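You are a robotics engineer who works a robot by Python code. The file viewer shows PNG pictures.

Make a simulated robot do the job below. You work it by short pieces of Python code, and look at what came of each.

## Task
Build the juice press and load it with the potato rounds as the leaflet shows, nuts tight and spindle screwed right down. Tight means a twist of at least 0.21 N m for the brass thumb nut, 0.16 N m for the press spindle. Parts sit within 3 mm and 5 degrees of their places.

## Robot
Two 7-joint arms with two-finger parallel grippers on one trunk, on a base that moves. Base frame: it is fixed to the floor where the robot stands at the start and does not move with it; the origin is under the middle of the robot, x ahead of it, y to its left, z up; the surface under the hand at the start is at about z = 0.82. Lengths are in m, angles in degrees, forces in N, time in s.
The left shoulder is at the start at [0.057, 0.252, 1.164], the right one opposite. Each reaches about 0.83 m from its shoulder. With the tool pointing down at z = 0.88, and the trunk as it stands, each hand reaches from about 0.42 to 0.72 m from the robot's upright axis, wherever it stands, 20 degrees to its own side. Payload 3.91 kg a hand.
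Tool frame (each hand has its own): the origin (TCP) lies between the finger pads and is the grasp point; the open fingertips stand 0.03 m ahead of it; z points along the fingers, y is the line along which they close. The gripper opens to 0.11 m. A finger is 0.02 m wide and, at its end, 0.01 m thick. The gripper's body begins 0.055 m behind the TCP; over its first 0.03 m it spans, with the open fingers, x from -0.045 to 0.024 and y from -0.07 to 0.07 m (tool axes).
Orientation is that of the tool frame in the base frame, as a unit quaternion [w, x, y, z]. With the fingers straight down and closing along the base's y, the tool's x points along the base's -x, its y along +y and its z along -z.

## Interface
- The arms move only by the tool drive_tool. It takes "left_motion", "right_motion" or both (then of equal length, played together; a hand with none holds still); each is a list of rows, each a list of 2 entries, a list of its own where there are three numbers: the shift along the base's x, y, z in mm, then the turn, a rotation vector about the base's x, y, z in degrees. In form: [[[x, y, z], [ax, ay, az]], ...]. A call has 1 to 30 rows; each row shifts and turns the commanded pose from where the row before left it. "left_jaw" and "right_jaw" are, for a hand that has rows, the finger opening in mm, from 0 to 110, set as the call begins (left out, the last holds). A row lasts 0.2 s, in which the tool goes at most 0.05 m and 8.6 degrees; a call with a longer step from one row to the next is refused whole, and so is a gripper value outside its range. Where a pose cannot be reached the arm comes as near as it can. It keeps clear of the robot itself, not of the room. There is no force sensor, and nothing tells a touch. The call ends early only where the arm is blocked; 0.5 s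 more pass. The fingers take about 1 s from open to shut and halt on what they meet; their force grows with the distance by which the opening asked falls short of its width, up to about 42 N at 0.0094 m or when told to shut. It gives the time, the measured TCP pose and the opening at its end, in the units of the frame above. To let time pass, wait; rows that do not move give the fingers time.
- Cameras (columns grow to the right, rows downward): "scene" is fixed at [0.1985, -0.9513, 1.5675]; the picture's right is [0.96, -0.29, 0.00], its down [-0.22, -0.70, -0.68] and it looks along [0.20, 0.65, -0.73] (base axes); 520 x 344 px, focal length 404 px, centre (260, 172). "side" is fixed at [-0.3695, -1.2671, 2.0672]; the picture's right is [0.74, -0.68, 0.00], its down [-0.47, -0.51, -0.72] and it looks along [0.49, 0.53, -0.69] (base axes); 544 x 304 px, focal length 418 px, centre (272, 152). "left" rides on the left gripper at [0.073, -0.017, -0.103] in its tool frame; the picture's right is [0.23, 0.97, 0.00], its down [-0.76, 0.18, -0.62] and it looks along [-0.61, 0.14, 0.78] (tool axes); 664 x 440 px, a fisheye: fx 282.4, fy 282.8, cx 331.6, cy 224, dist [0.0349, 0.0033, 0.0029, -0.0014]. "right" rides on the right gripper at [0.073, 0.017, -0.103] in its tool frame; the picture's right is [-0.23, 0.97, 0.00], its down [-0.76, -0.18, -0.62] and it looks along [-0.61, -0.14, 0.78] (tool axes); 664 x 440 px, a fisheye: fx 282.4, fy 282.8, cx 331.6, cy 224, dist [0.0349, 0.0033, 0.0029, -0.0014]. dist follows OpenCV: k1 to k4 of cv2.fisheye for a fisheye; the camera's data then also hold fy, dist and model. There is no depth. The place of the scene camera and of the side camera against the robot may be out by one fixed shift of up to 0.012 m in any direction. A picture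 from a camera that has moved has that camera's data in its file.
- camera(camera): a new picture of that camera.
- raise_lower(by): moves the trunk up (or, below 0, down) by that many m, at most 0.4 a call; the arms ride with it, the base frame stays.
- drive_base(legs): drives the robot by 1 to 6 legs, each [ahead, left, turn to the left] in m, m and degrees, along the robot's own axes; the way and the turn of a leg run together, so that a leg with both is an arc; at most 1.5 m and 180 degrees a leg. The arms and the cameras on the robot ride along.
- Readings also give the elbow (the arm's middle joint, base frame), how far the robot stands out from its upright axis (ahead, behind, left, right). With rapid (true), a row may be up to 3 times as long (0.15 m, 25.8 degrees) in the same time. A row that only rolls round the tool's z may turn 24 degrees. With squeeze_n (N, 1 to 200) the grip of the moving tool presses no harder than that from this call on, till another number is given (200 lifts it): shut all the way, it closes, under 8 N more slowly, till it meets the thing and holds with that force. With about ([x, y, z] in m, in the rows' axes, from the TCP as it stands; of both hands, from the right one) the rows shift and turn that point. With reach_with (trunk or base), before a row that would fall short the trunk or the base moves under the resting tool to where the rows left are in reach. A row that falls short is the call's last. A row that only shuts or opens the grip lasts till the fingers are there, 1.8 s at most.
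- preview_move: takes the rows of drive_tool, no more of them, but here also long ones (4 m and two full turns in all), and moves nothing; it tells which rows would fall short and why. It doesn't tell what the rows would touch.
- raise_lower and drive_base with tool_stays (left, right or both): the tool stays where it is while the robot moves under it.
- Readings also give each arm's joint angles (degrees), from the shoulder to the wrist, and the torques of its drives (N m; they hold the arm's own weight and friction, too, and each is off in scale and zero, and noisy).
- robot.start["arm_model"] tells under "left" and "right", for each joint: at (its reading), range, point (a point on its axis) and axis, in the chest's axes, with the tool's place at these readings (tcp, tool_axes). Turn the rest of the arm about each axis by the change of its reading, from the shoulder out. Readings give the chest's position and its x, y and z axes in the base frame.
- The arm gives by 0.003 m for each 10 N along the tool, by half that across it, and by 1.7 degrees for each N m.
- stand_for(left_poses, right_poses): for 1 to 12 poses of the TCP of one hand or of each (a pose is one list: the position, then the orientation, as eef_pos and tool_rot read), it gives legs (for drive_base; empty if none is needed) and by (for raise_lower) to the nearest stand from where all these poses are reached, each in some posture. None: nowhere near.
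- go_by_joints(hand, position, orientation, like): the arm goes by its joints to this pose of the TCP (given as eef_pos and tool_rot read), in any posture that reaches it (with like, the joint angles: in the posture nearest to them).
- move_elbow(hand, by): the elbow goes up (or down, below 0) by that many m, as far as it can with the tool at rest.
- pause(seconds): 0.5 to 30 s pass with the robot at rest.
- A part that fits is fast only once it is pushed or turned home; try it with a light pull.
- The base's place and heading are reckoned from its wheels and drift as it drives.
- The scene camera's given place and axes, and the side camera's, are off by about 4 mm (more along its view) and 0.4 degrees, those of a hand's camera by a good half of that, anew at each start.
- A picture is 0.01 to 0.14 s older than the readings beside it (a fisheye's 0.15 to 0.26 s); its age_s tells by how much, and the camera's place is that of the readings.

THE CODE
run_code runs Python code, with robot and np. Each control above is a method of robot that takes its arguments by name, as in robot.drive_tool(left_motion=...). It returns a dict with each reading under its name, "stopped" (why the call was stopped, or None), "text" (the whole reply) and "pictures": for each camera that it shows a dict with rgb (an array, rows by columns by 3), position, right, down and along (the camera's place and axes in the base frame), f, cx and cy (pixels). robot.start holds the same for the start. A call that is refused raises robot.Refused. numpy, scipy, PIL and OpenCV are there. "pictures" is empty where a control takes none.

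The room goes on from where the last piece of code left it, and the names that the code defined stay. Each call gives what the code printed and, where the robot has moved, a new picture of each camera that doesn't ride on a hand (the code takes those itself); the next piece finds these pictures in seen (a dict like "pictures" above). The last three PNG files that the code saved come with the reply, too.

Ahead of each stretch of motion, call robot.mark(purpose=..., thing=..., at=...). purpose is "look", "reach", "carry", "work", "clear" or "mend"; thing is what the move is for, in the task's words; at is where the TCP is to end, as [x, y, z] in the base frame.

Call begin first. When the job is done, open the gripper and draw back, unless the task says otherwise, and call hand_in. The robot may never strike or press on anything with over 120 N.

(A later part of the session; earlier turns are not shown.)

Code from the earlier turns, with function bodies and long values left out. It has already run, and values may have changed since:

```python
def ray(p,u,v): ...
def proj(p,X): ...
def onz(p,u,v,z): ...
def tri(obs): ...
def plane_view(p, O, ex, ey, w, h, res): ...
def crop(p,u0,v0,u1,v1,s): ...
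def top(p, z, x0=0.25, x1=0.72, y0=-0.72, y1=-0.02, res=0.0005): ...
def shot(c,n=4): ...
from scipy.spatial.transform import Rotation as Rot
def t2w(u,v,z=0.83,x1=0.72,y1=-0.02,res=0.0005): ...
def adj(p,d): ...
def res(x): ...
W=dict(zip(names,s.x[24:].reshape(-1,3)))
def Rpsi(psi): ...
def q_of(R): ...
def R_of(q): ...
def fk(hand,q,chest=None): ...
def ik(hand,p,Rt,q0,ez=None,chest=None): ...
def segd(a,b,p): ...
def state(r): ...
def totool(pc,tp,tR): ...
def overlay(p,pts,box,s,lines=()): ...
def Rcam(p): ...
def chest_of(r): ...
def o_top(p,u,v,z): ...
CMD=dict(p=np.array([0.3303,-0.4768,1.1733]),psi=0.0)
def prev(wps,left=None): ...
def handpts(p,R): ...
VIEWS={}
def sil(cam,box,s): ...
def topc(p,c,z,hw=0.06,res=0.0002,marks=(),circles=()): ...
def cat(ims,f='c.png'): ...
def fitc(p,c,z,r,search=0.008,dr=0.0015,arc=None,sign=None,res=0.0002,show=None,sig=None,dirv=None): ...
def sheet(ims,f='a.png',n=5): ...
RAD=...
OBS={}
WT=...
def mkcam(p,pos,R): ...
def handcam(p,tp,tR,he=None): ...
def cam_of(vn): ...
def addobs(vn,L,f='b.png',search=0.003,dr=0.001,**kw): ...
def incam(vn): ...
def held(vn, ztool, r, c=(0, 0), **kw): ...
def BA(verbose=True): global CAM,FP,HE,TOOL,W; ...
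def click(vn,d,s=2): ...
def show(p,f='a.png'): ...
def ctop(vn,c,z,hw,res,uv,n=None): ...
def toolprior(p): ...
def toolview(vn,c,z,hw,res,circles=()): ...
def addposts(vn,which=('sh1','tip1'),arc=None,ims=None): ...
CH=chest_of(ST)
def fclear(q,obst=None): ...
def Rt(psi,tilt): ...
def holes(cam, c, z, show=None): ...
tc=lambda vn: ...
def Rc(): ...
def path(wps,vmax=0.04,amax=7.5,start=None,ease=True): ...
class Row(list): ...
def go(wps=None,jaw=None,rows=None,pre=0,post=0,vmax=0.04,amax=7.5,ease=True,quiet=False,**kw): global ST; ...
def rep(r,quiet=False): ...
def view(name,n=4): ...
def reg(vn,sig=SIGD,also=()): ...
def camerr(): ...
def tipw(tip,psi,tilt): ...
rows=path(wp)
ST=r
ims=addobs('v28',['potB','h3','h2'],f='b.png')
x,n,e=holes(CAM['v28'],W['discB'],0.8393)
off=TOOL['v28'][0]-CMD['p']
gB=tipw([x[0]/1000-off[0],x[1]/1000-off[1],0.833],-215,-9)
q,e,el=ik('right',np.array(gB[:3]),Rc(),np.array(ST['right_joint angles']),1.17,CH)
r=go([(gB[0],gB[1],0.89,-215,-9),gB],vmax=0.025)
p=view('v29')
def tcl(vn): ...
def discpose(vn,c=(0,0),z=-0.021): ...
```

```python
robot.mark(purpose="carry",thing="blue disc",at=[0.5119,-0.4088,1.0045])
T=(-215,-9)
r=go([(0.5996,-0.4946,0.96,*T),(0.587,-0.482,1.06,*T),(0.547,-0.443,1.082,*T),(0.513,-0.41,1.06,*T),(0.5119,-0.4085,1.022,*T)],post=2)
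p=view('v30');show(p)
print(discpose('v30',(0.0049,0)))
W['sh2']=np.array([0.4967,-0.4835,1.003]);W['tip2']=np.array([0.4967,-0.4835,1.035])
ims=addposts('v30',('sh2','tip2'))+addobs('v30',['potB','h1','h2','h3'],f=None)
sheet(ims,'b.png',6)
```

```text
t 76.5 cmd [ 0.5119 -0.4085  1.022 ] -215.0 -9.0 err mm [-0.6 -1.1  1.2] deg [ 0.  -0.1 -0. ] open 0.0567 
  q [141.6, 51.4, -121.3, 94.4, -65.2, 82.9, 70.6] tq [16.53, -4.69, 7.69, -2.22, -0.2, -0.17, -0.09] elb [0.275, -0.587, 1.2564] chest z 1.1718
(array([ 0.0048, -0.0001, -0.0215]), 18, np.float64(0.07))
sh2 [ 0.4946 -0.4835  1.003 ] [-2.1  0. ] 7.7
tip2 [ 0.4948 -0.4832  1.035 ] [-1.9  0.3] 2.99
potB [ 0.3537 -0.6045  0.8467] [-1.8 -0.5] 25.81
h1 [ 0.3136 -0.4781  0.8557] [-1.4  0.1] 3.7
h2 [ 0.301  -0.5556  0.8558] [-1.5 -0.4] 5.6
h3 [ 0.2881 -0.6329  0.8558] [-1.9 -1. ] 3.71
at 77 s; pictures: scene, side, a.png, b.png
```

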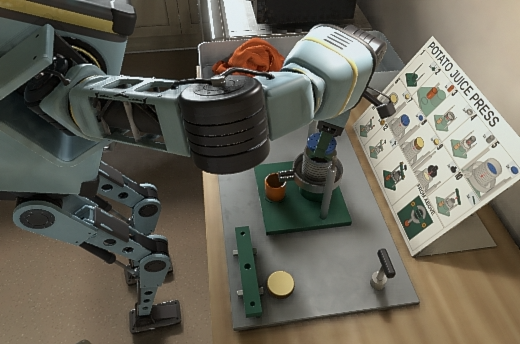

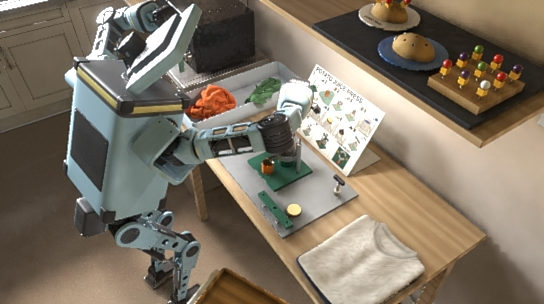

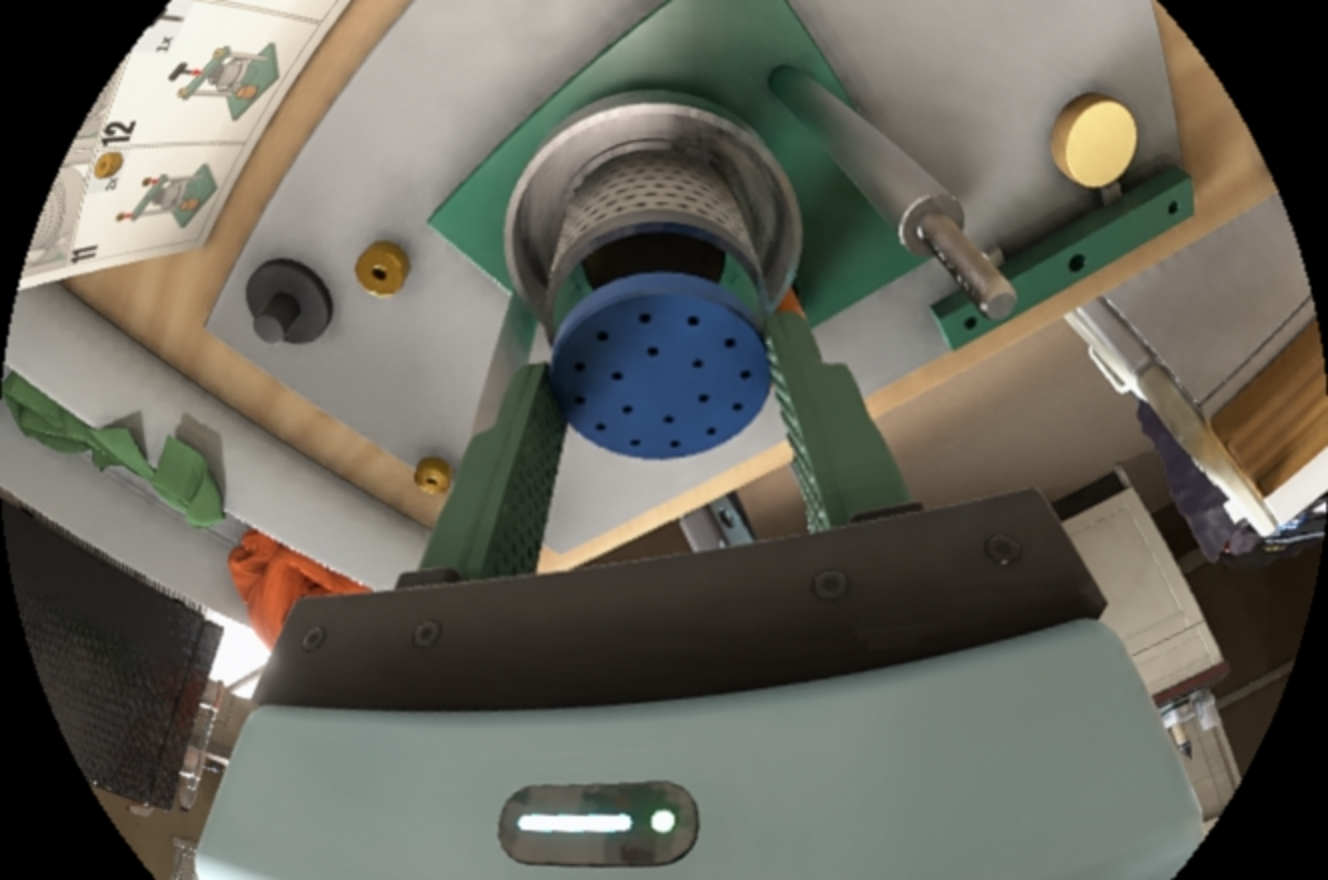

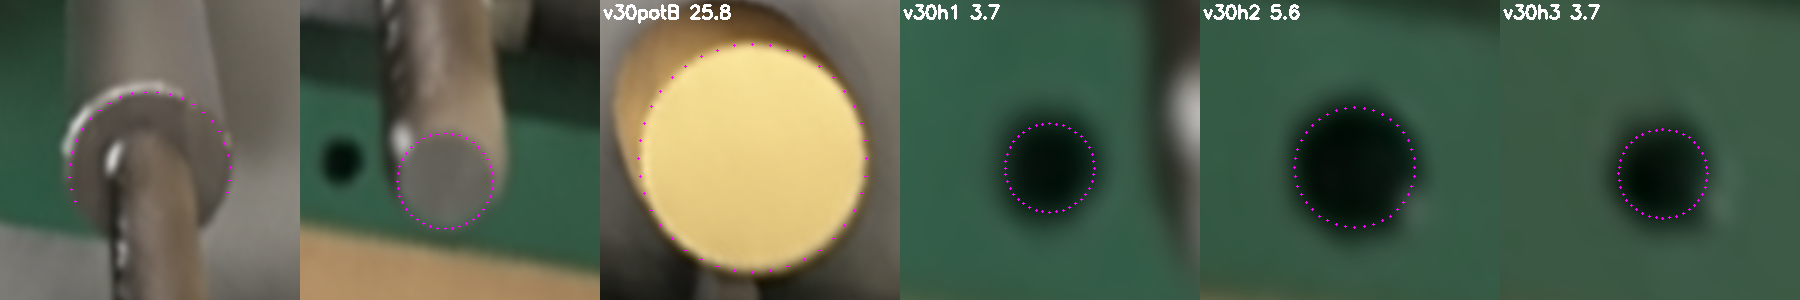

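```python
for k in [k for k in OBS if k[1] in('sh2','tip2','sh1','tip1') and k[0] in('r0','r1','l0','l1','sc')]: WT[k]=3.0
W['boss']=np.array([0.6355,-0.2125,0.8655]);RAD['boss']=0.009
ims=addobs('v30',['nutA','nutB','boss'],f=None)
click('v30',dict(bFL=(428,220),matFL=(205,326),matNL=(560,552)))
reg('v30')
c=CAM['v30'];d=c['position']-W['mouth'];a0=np.degrees(np.arctan2(d[1],d[0]))
X,rr=fitc(c,W['mouth'],0.973,0.0307,search=0.002,dr=0.0002,arc=[(a0-70,a0+70)],show=ims);print('mouth',X,rr,W['mouth'])
Xd,n,e=discpose('v30',(0.0049,0));tp,tR=TOOL['v30']
Dw=tp+tR.apply(Rt(0,-9).inv().apply(Xd));print('disc',Dw)
for n in['sh1','sh2','tip1','tip2','boss']:print(n,W[n])
sheet(ims,'b.png',4)
cat([topc(c,W['mouth'],0.973,0.05,res=0.0001,circles=[(*W['mouth'][:2],0.0307),(*W['mouth'][:2],0.034)])],'c.png')
```

```text
nutA [ 0.4874 -0.1304  0.8487] [-0.2  1.1] 3.01
nutB [ 0.5909 -0.2748  0.8485] [-0.3  0.8] 3.28
boss [ 0.6356 -0.2117  0.8655] [0.1 0.8] 10.0
HE [ 2.    1.25  0.11 -0.07 -0.03 -0.07] +- [0.33 0.21 1.25 0.05 0.06 0.07] finger [ 9.6 28.7  0.7] [0.1 1.4 0.2] base [ 0.01 -0.1   0.03] cost 95.5 212
v30 [ 0.15  0.02 -0.65  0.04 -0.04  0.06] rms 0.27 []
v30 tool-cmd [-0.2 -0.9  0.3] [0.1  0.01 0.02]
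mouth [ 0.5079 -0.4066  0.973 ] 0.030595246141655492 [ 0.5079 -0.4061  0.973 ]
disc [ 0.5078 -0.4066  1.0009]
sh1 [ 0.5215 -0.3292  1.0037]
sh2 [ 0.4953 -0.4834  1.0029]
tip1 [ 0.5213 -0.3296  1.0356]
tip2 [ 0.4962 -0.4831  1.0355]
boss [ 0.6355 -0.2119  0.8654]
at 77 s; pictures: b.png, c.png
```

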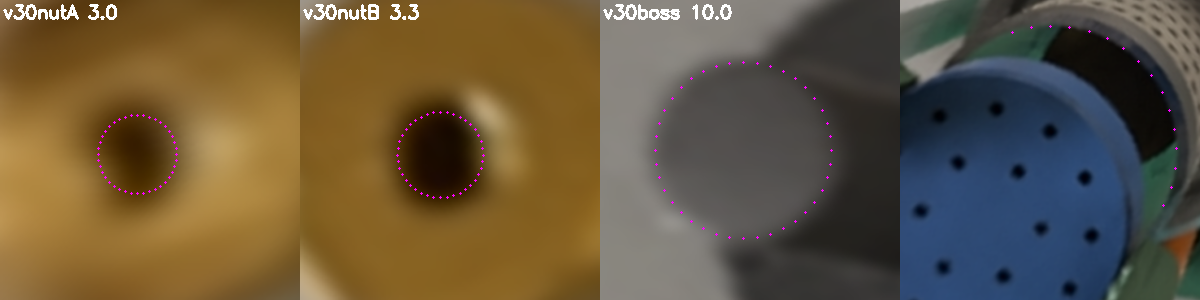

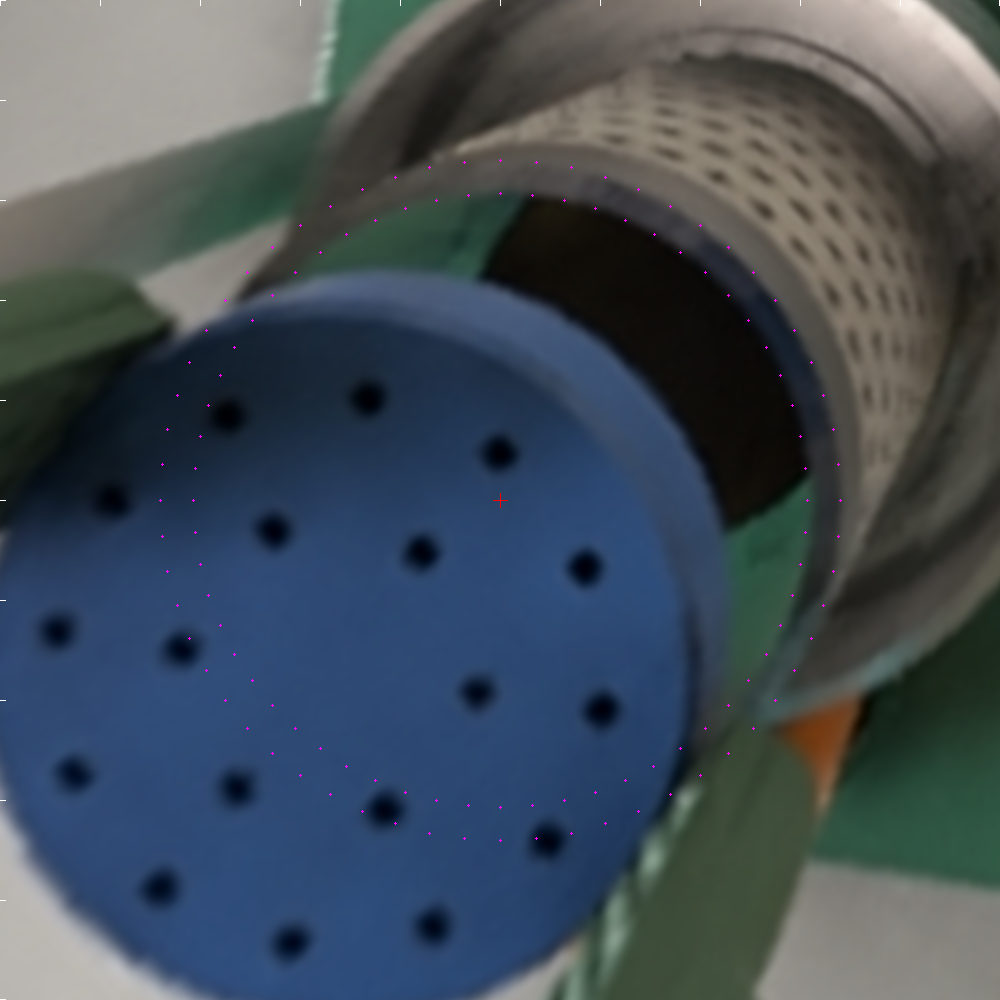

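```python
r=go([(0.512,-0.4083,1.004,*T)],vmax=0.01,post=1);print(camerr())
robot.mark(purpose="clear",thing="blue disc",at=[0.512,-0.4083,1.06])
go([(0.512,-0.4083,1.06,*T)],jaw=68,pre=3,post=2,vmax=0.03)
p=view('v31');show(p)
ims=addposts('v31',('sh2','tip2'))+addobs('v31',['potB','h2','h3','nutB','boss'],f=None)
reg('v31')
print(holes(CAM['v31'],W['mouth'],0.9415,ims))
sheet(ims,'b.png',4)
cat([topc(CAM['v31'],W['mouth'],0.9415,0.05,res=0.00015,circles=[(*W['mouth'][:2],0.029),(*W['mouth'][:2],0.022),(*W['mouth'][:2],0.012)])],'c.png')
```

```text
t 77.7 cmd [ 0.512  -0.4083  1.004 ] -215.0 -9.0 err mm [-0.1 -0.7  1.3] deg [ 0.  -0.1 -0. ] open 0.0567 
  q [139.7, 51.5, -121.6, 95.0, -66.5, 80.9, 70.9] tq [15.62, -4.35, 7.56, -2.33, -0.1, -0.19, -0.13] elb [0.278, -0.5869, 1.2483] chest z 1.1718
(array([ 0.8, -1.6,  0.3]), array([ 0.01, -0.07, -0.03]))
t 79.9 cmd [ 0.512  -0.4083  1.06  ] -215.0 -9.0 err mm [ 1.2 -0.6  0.6] deg [ 0.  -0.1 -0. ] open 0.0678 
  q [144.4, 50.9, -119.8, 93.1, -63.0, 87.1, 70.5] tq [15.59, -4.81, 7.34, -2.61, -0.17, -0.21, -0.11] elb [0.2697, -0.5821, 1.2714] chest z 1.1748
sh2 [ 0.4969 -0.4828  1.0029] [1.6 0.6] 7.74
tip2 [ 0.4967 -0.4829  1.0355] [0.6 0.2] 3.09
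potB [ 0.3554 -0.6041  0.8471] [-0.1 -0.1] 25.63
h2 [ 0.3023 -0.5555  0.856 ] [-0.2 -0.2] 5.78
h3 [ 0.2899 -0.6327  0.8561] [-0.1 -0.7] 3.82
nutB [ 0.5913 -0.2754  0.8489] [0.3 0. ] 3.15
boss [ 0.6358 -0.2122  0.8654] [ 0.3 -0.3] 10.0
HE [ 2.    1.28  0.18 -0.06 -0.04 -0.06] +- [0.33 0.2  1.24 0.05 0.06 0.06] finger [ 9.6 28.8  0.7] [0.1 1.4 0.2] base [ 0.01 -0.07  0.02] cost 98.2 219
v31 [-0.44 -0.14 -0.08  0.03 -0.05 -0.02] rms 0.24 []
v31 tool-cmd [-0.2 -0.8  0.5] [ 0.11 -0.04 -0.01]
(array([ 508.2458, -406.4678,   21.527 ,   11.7975]), 18, np.float64(1.46))
at 80 s; pictures: scene, side, a.png, b.png, c.png
```

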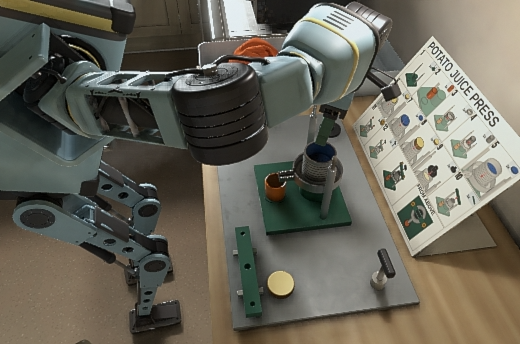

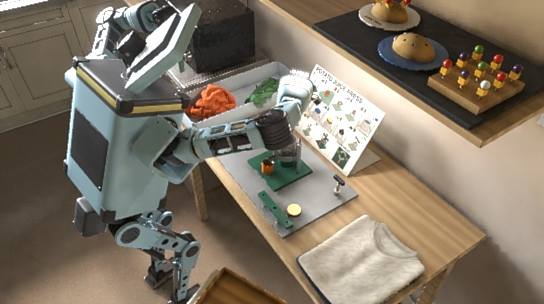

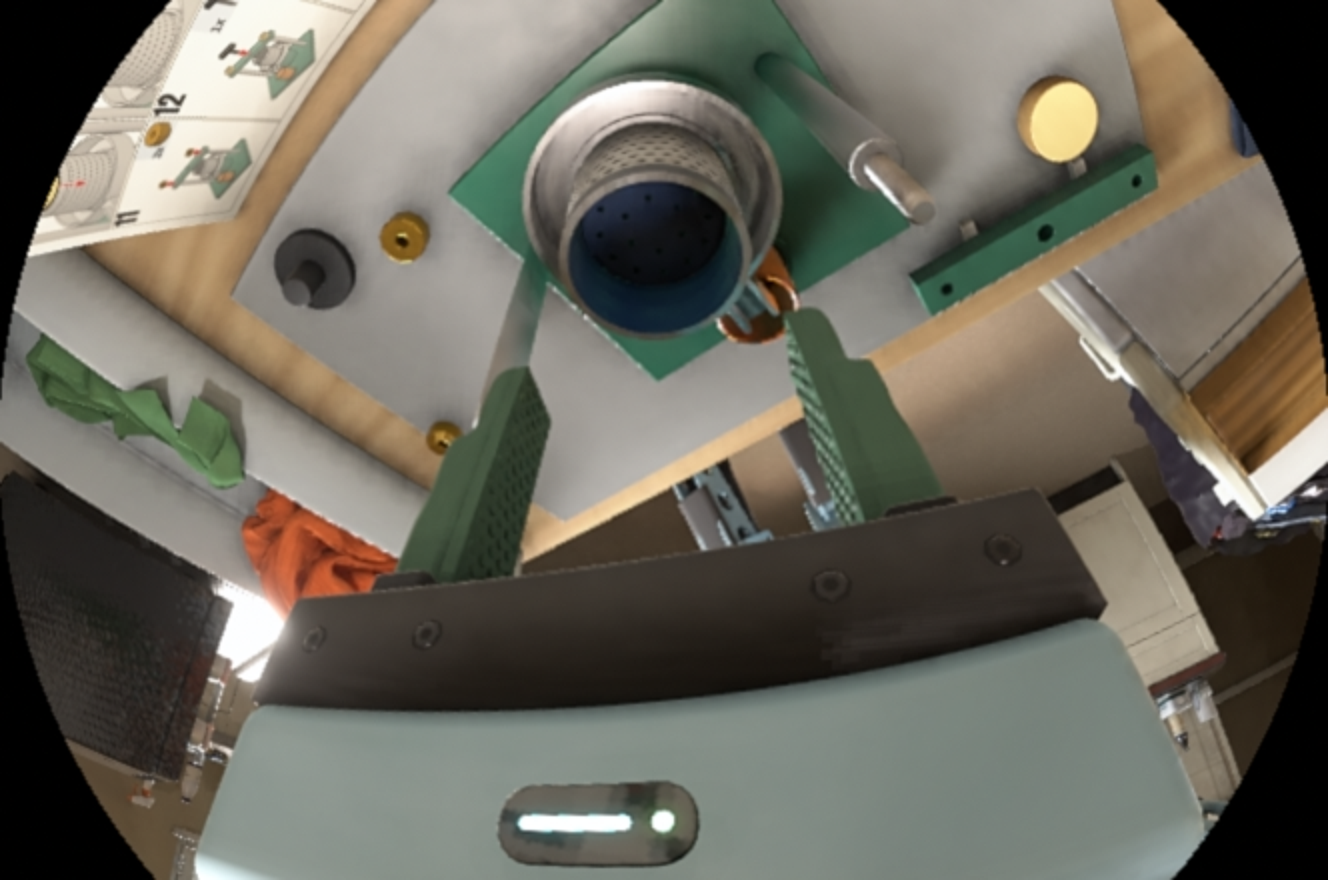

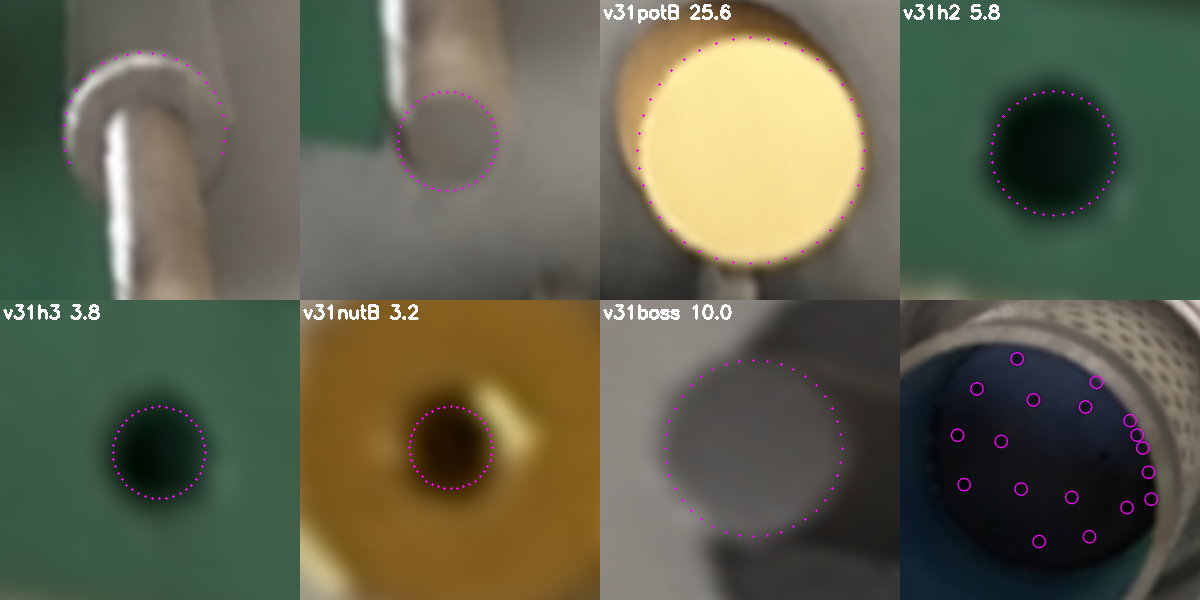

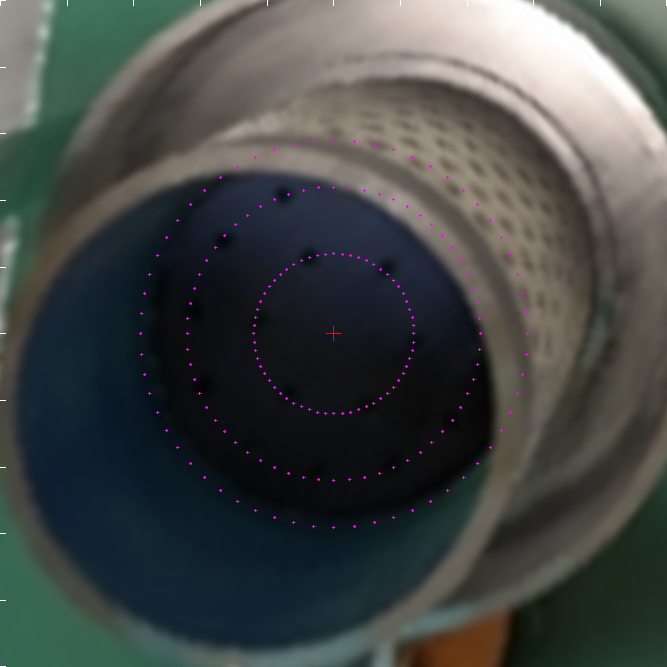

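```python
bx,by=W['potB'][:2]
wp=[(0.49,-0.425,1.078,-210,-7),(0.41,-0.51,1.07,-190,-3),(0.362,-0.592,0.99,-173,0),(bx,by,0.915,-170,0)]
rows=path(wp);print(len(rows))
Z3=[0,0,0]
print(robot.preview_move(right_motion=[list(x) for x in rows]+[[[0,0,-47],Z3],[[0,0,60],Z3],[[50,100,130],Z3],[[100,100,0],Z3],[[0,0,-50],Z3]])['text'])
```

```text
11
every row is in reach
at 80 s; pictures: scene, side
```

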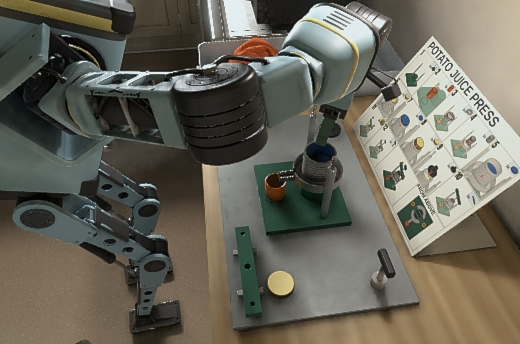

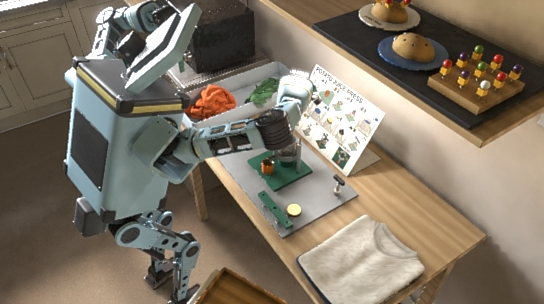

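```python
robot.mark(purpose="reach",thing="potato round",at=[bx,by,0.8675])
r=go(rows=rows,post=2)
p=view('v32');show(p)
ims=addobs('v32',['potB','h1','h2','h3'],f='b.png')
```

```text
t 82.6 cmd [ 0.3555 -0.6039  0.915 ] -170.0 0.0 err mm [0.  0.3 0.4] deg [ 0.3  0.1 -0.2] open 0.0678 
  q [139.7, 97.7, -122.9, 115.1, -96.0, 84.5, 8.9] tq [6.51, -6.15, 7.79, 1.1, -0.39, -0.13, -0.03] elb [0.059, -0.6753, 1.138] chest z 1.17
potB [ 0.3558 -0.603   0.8471] [0.3 0.9] 25.56
h1 [ 0.3157 -0.4775  0.8559] [0.8 0.8] 4.27
h2 [ 0.3031 -0.5545  0.856 ] [0.6 0.8] 6.18
h3 [ 0.2903 -0.6312  0.856 ] [0.3 0.8] 4.27
at 83 s; pictures: scene, side, a.png, b.png
```

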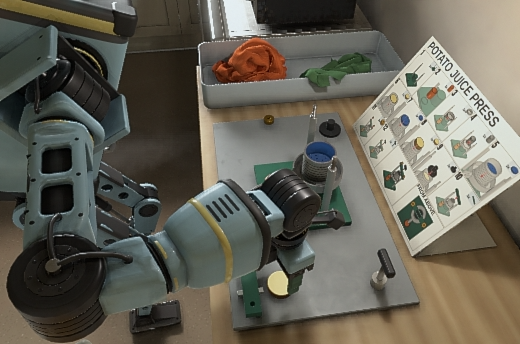

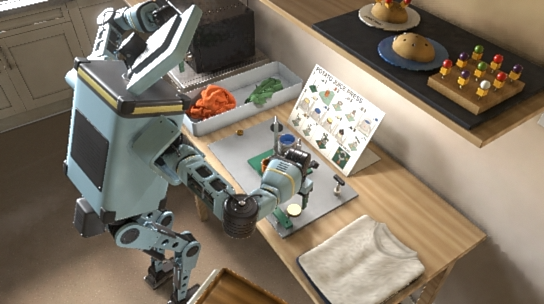

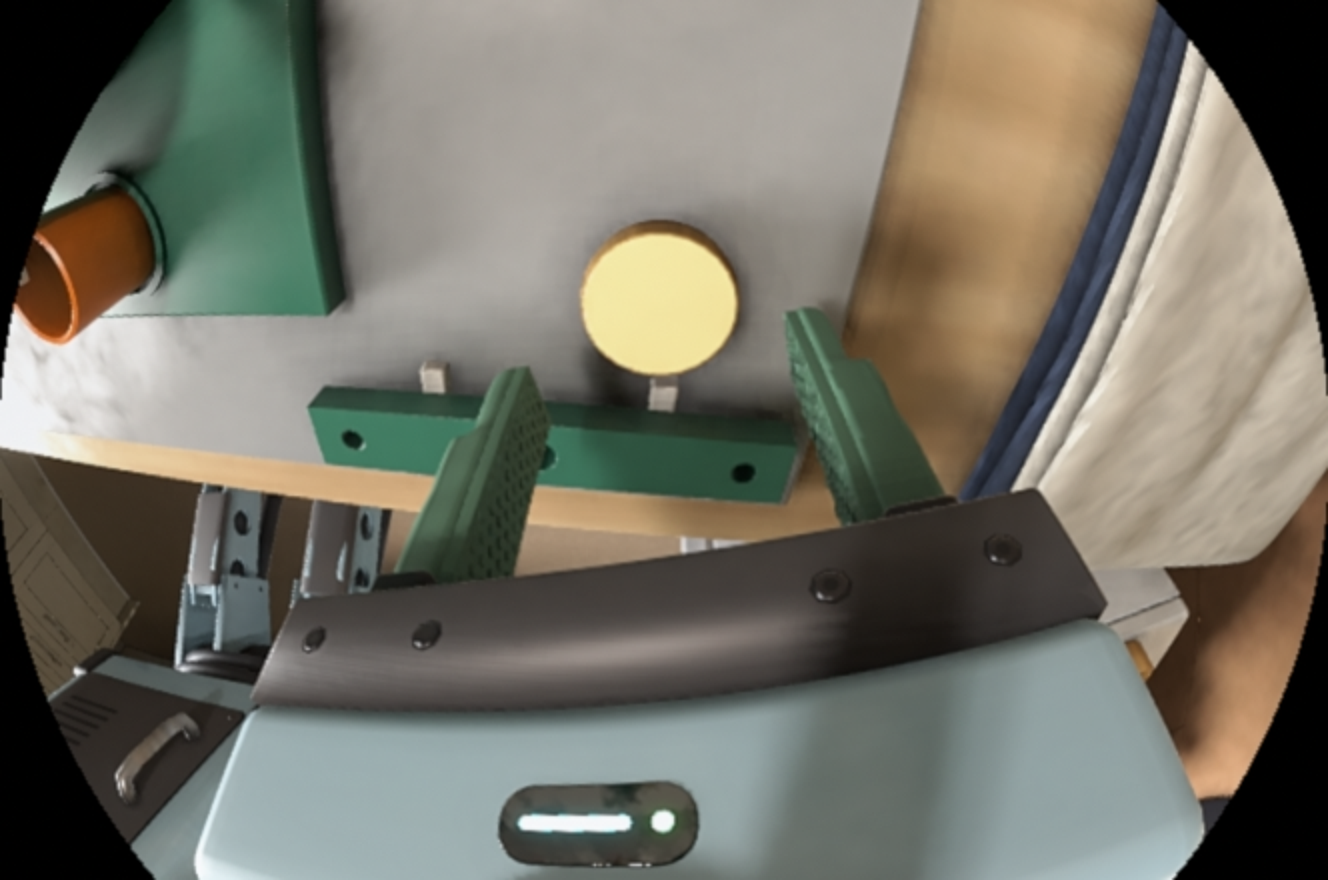

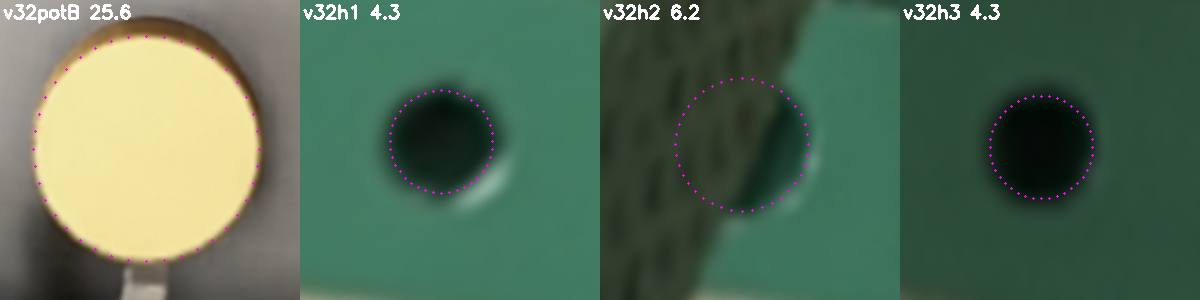

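```python
del OBS['v32','h2'];click('v32',dict(bNR=(326,314)))
reg('v32');d=W['potB']-TOOL['v32'][0];print(d)
x,y=(CMD['p']+d)[:2]
go([(x,y,0.8675,-170)],vmax=0.025)
go(rows=[[[0,0,0],[0,0,0]]],jaw=48,post=1)
p=view('v33');print(camerr());show(p)
ims=[]
for z in(0.020,0.022):
    c,rr,im=held('v33',z,0.0253,search=0.002,dr=0.001);print(z,c,rr);ims.append(im)
sheet(ims,'b.png',2)
```

```text
HE [ 1.94  1.31  0.21 -0.06 -0.04 -0.06] +- [0.31 0.19 1.23 0.04 0.06 0.06] finger [ 9.6 28.7  0.7] [0.1 1.4 0.2] base [ 0.15 -0.02  0.03] cost 100.5 223
v32 [-0.35 -0.61 -0.06  0.    0.02  0.05] rms 0.18 []
v32 tool-cmd [-0.  -0.5  0.3] [ 0.23  0.18 -0.31]
[ 0.0001  0.0008 -0.068 ]
t 83.7 cmd [ 0.3556 -0.6032  0.8675] -170.0 0.0 err mm [-0.6 -0.1  0.3] deg [ 0.1  0.1 -0.2] open 0.0678 
  q [133.5, 94.8, -127.6, 112.7, -98.5, 74.1, 9.8] tq [6.74, -4.77, 7.56, 0.81, -0.32, -0.31, -0.11] elb [0.0697, -0.6743, 1.1486] chest z 1.173
t 84.5 cmd [ 0.3556 -0.6032  0.8675] -170.0 0.0 err mm [-0.5 -0.2  0.5] deg [ 0.1  0.1 -0.2] open 0.0523 
  q [133.5, 94.9, -127.5, 112.7, -98.5, 74.1, 9.8] tq [6.65, -5.09, 7.24, 0.82, -0.25, -0.22, -0.09] elb [0.0675, -0.6768, 1.1495] chest z 1.173
(array([-1. , -1.1,  0.7]), array([ 0.23,  0.2 , -0.28]))
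0.02 [ 0.0007 -0.0001] 0.025344926755394376
0.022 [-0.0005 -0.0004] 0.02576500424482132
at 85 s; pictures: scene, side, a.png, b.png
```

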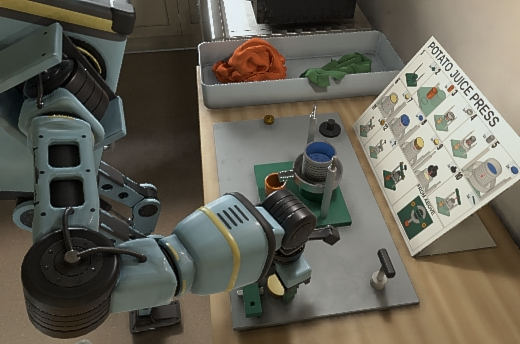

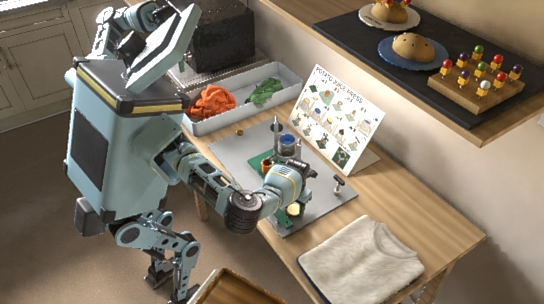

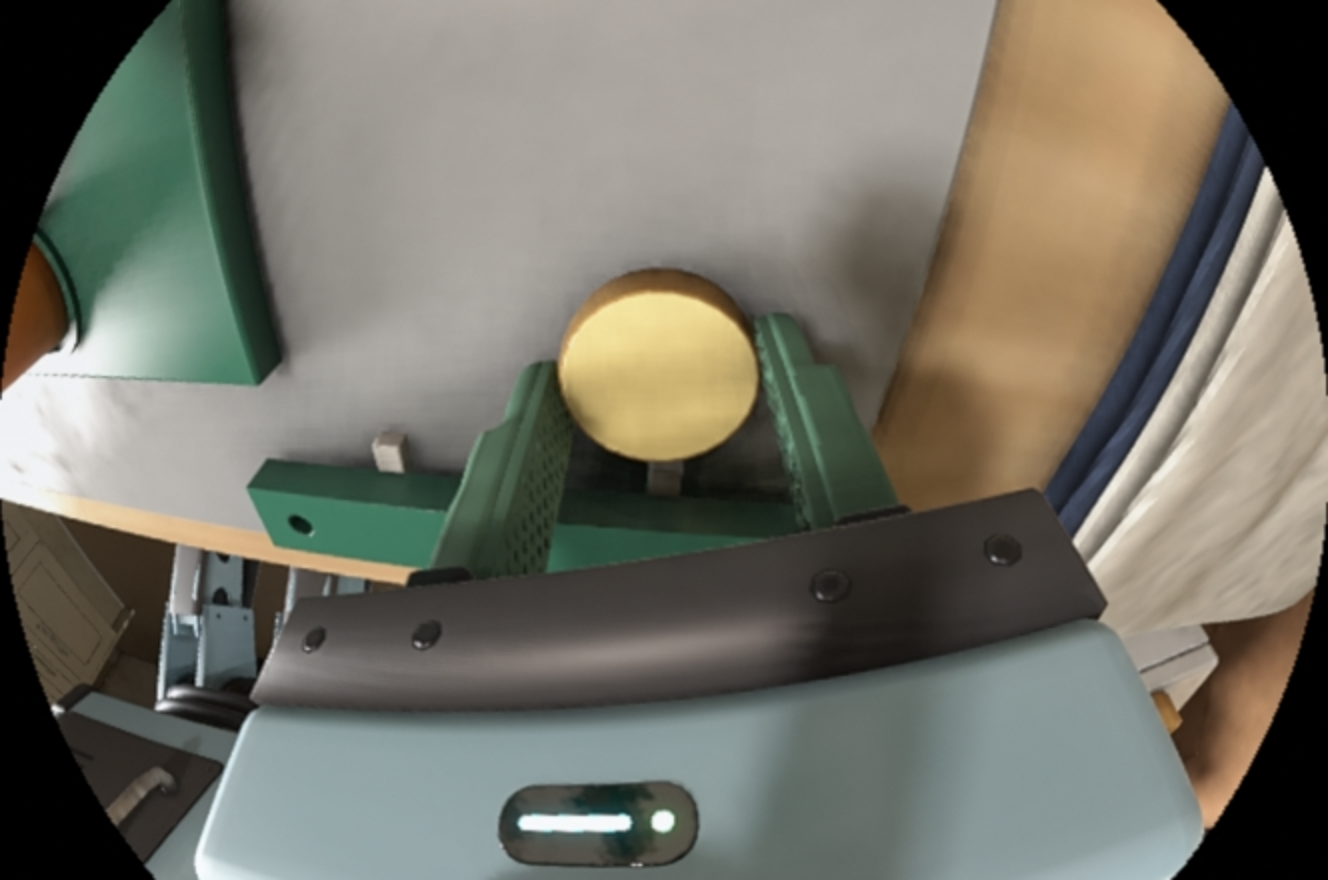

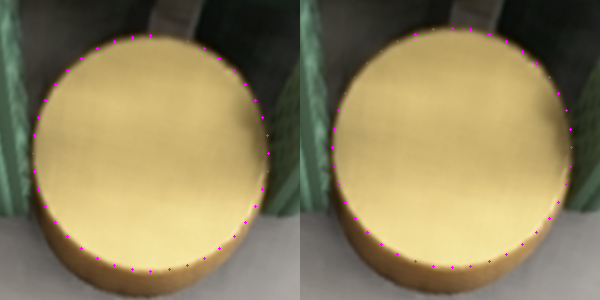

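```python
robot.mark(purpose="carry",thing="potato round",at=[0.5082,-0.4055,1.003])
rows=path([(0.3556,-0.6032,0.93,-170),(0.38,-0.53,1.04,-160),(0.45,-0.44,1.082,-142),(0.507,-0.4065,1.06,-130),(0.5082,-0.4055,1.035,-130)])
rows+=path([(0.5082,-0.4055,1.003,-130)],vmax=0.015,start=(0.5082,-0.4055,1.035,-130))
r=go(rows=rows,post=2)
p=view('v34');show(p)
ims=addobs('v34',['nutB','boss'],f=None)+addposts('v34')
sheet(ims,'b.png',4)
```

```text
t 88.2 cmd [ 0.5082 -0.4055  1.003 ] -130.0 0.0 err mm [ 0.  -0.1  0.2] deg [-0.2  0.1 -0.1] open 0.0523 
  q [130.0, 56.2, -105.6, 103.0, -82.1, 85.8, -4.6] tq [15.76, -2.83, 7.94, -1.38, -0.21, -0.13, -0.11] elb [0.272, -0.6004, 1.2101] chest z 1.1712
nutB [ 0.5938 -0.2727  0.8489] [2.7 2.7] 4.0
boss [ 0.6381 -0.2094  0.8653] [2.5 2.5] 9.5
sh1 [ 0.5224 -0.3301  1.0036] [ 0.8 -0.9] 7.88
tip1 [ 0.5225 -0.3303  1.0356] [ 1.2 -0.7] 2.85
at 88 s; pictures: scene, side, a.png, b.png
```

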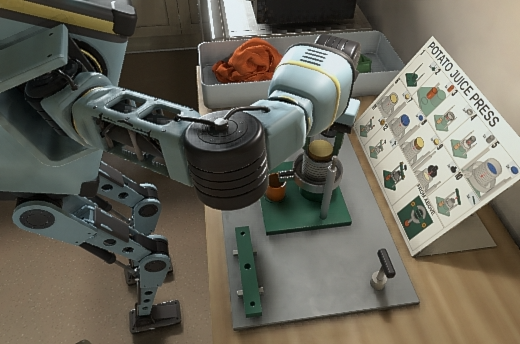

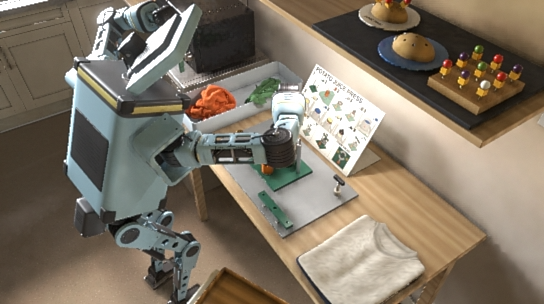

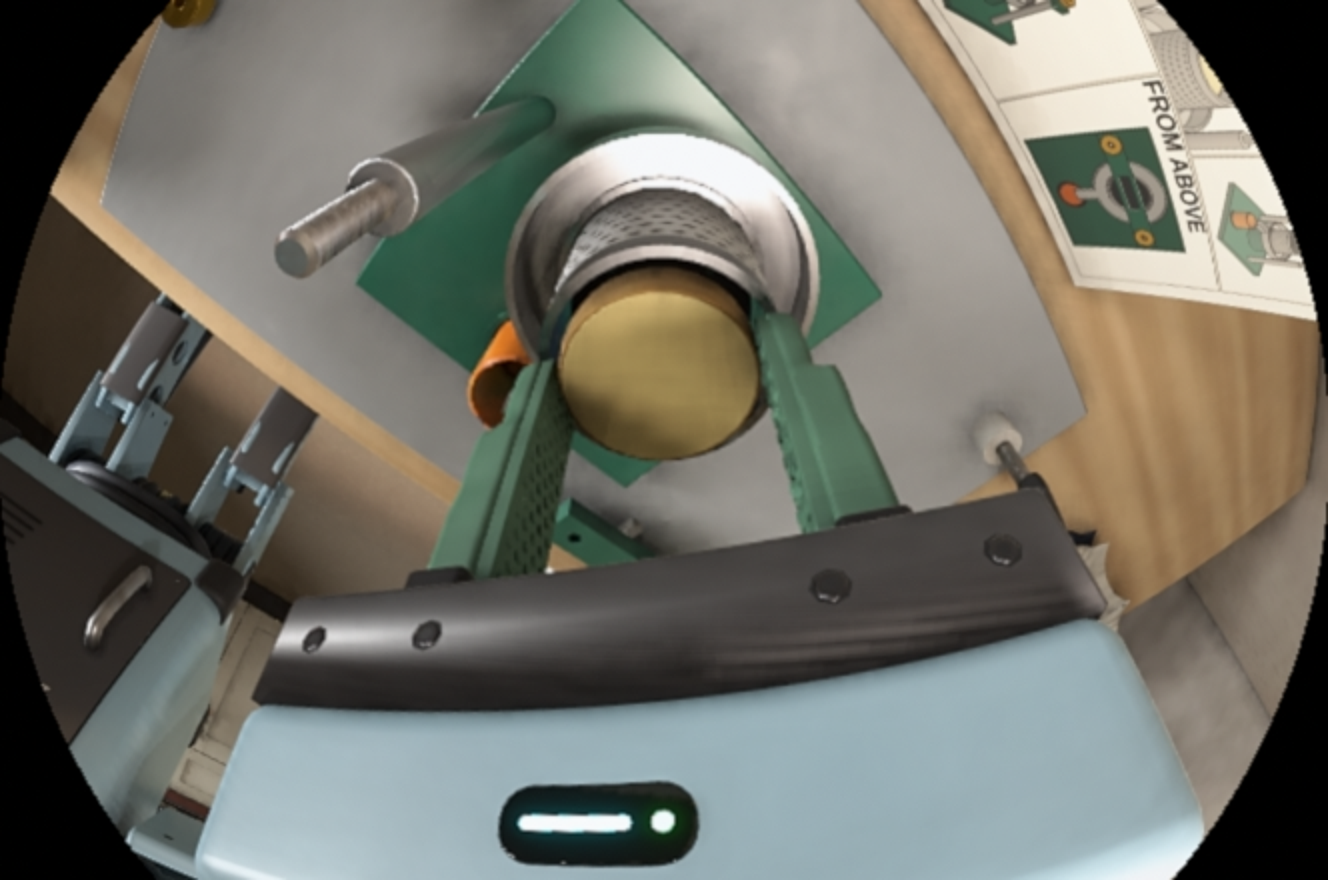

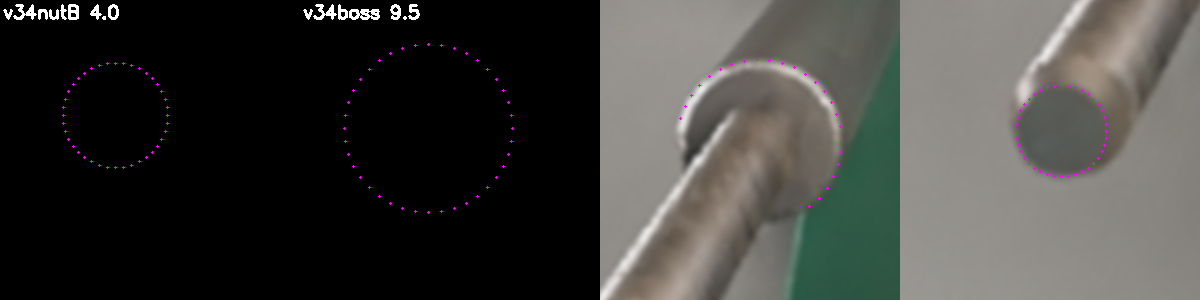

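```python
del OBS['v34','nutB'],OBS['v34','boss']
addobs('v34',['h1'],f=None);click('v34',dict(bNL=(357,284),bFR=(882,295),bNR=(625,488),matNL=(101,205)))
reg('v34')
tp,tR=TOOL['v34'];X=tp+tR.apply([0.0001,-0.00025,0.03]);print(X,W['mouth'])
if np.linalg.norm((X-W['mouth'])[:2])<0.0012:
    robot.mark(purpose="clear",thing="potato round",at=[0.5082,-0.4055,1.06])
    go([(0.5082,-0.4055,1.06,-130)],jaw=60,pre=3,post=2,vmax=0.03)
    p=view('v35');show(p)
    ims=addobs('v35',['h1','h2'],f=None)+addposts('v35')
    reg('v35')
    X,rr=fitc(CAM['v35'],W['mouth'],0.957,0.0255,search=0.005,dr=0.0005,show=ims);print(X,rr)
    X,rr=fitc(CAM['v35'],W['mouth'],0.973,0.0307,search=0.002,dr=0.0005,show=ims);print(X,rr)
    sheet(ims,'b.png',6)
```

```text
h1 [ 0.3159 -0.4778  0.856 ] [0.8 0.4] 3.5
HE [ 1.89  1.33  0.15 -0.05 -0.03 -0.06] +- [0.3  0.19 1.23 0.04 0.06 0.06] finger [ 9.6 28.6  0.6] [0.1 1.3 0.2] base [0.14 0.01 0.02] cost 104.4 230
v34 [-0.27  0.38  0.59  0.07 -0.    0.06] rms 0.3 []
v34 tool-cmd [-0.4 -0.3  0.1] [-0.22  0.11 -0.17]
[ 0.5076 -0.4057  0.9731] [ 0.508  -0.4061  0.973 ]
t 90.4 cmd [ 0.5082 -0.4055  1.06  ] -130.0 0.0 err mm [-0.6  0.5  1.9] deg [-0.2  0.1 -0.1] open 0.0601 
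  q [134.6, 55.3, -103.1, 101.0, -77.8, 92.0, -5.3] tq [15.39, -3.44, 7.62, -1.59, -0.26, -0.28, -0.1] elb [0.2682, -0.598, 1.237] chest z 1.1739
h1 [ 0.3148 -0.4781  0.856 ] [-0.3  0. ] 3.8
h2 [ 0.3025 -0.5549  0.8562] [-0.1  0.2] 5.19
sh1 [ 0.5214 -0.3296  1.0035] [-0.2 -0.2] 7.94
tip1 [ 0.5208 -0.3298  1.0354] [-0.6 -0.1] 3.1
HE [ 1.93  1.32  0.18 -0.05 -0.03 -0.06] +- [0.3  0.19 1.22 0.04 0.06 0.06] finger [ 9.6 28.7  0.7] [0.1 1.3 0.2] base [ 0.13 -0.    0.02] cost 105.0 234
v35 [ 0.32  0.13  0.02 -0.02  0.01  0.01] rms 0.19 []
v35 tool-cmd [0.  0.  1.1] [-0.13  0.16 -0.05]
[ 0.5101 -0.4051  0.957 ] 0.02515848417632275
[ 0.5085 -0.4063  0.973 ] 0.030602327016082342
at 90 s; pictures: scene, side, a.png, b.png
```

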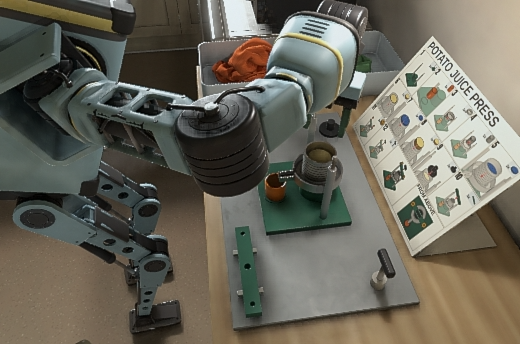

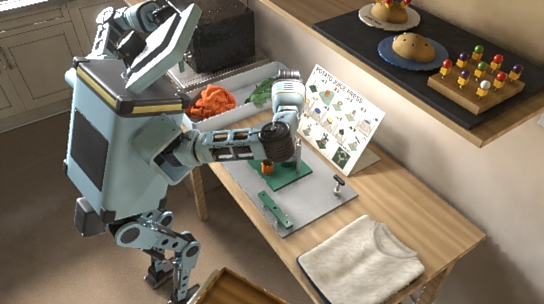

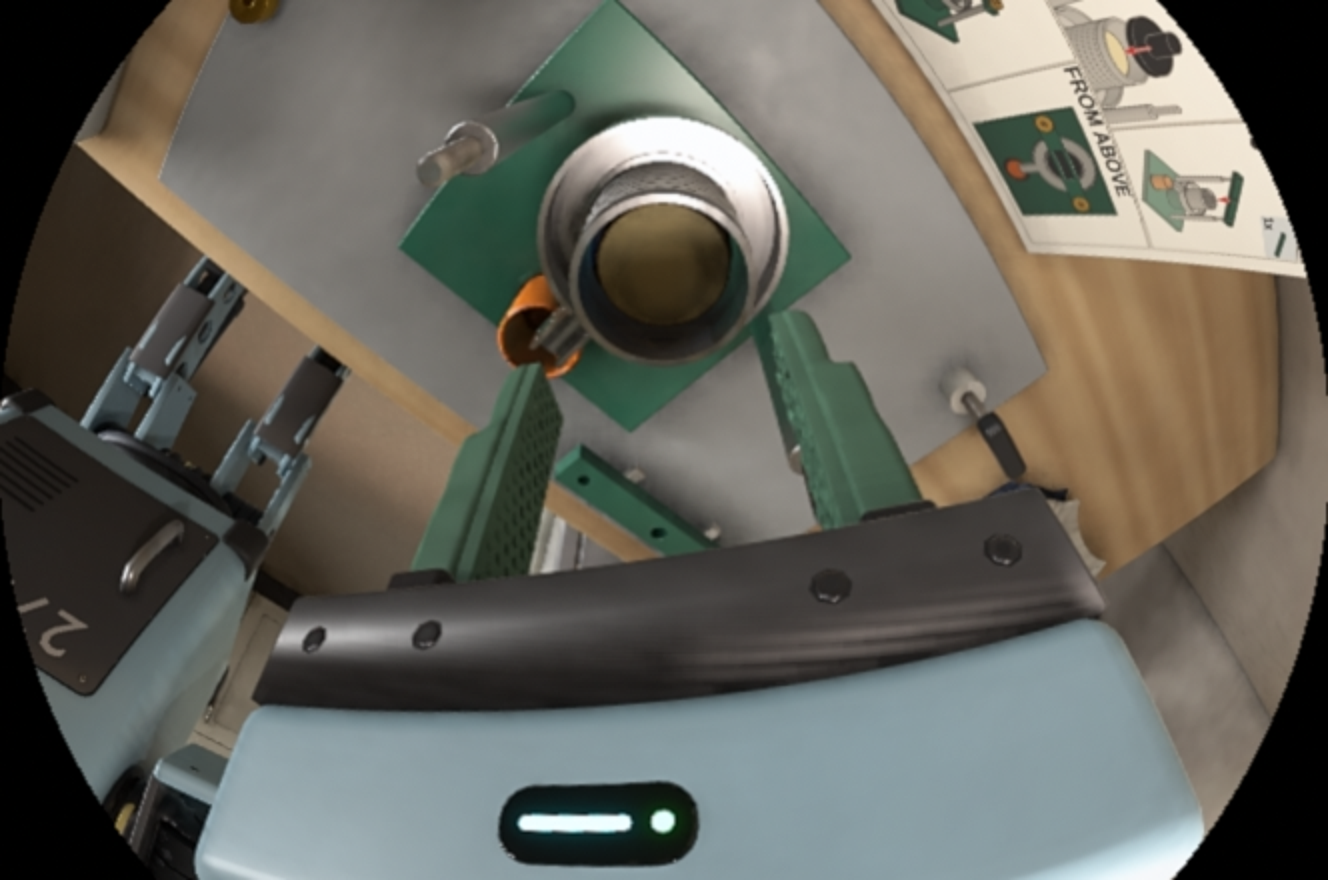

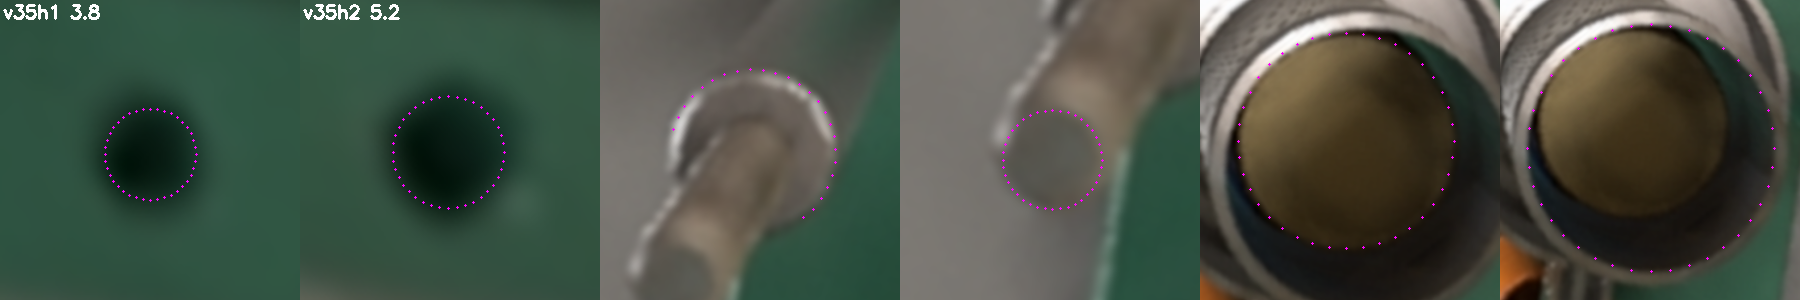

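```python
px,py=W['boss'][:2]
robot.mark(purpose="reach",thing="pressure plate",at=[px,py,0.879])
r=go([(0.53,-0.38,1.08,-128),(0.59,-0.29,1.07,-120),(0.632,-0.218,1.0,-115),(px,py,0.945,-115)],jaw=42);print(fclear(r['right_joint angles']))
r=robot.move_elbow(hand='right',by=0.05);ST=r;print(r['stopped']);rep(r);print(fclear(r['right_joint angles']))
p=view('v36');show(p);RAD['boss']=0.010
ims=addobs('v36',['boss','nutB','nutA'],f='b.png')
```

```text
t 92.9 cmd [ 0.6356 -0.212   0.945 ] -115.0 0.0 err mm [-0.6 -0.  -0.2] deg [ 0.1 -0.1 -0.3] open 0.0422 
  q [118.5, 15.2, -104.6, 60.5, -79.7, 80.3, -20.8] tq [21.93, 0.1, 6.79, -0.92, -0.31, -0.26, 0.0] elb [0.3949, -0.399, 1.1814] chest z 1.1727
[66, 112]
None
t 94.2 cmd [ 0.6356 -0.212   0.945 ] -115.0 0.0 err mm [-0.4  0.2  0.8] deg [ 0.1 -0.1 -0.3] open 0.0422 
  q [129.5, 10.3, -127.5, 60.8, -58.3, 69.1, -25.3] tq [21.33, -0.19, 5.74, -4.31, -0.38, -0.28, -0.11] elb [0.3952, -0.3795, 1.2339] chest z 1.17
[95, 177]
boss [ 0.6345 -0.2121  0.8653] [-1.1 -0.1] 10.55
nutB [ 0.5903 -0.2764  0.849 ] [-0.8 -0.9] 3.61
nutA [ 0.4866 -0.1319  0.8489] [-1.2 -0.3] 3.75
at 94 s; pictures: scene, side, a.png, b.png
```

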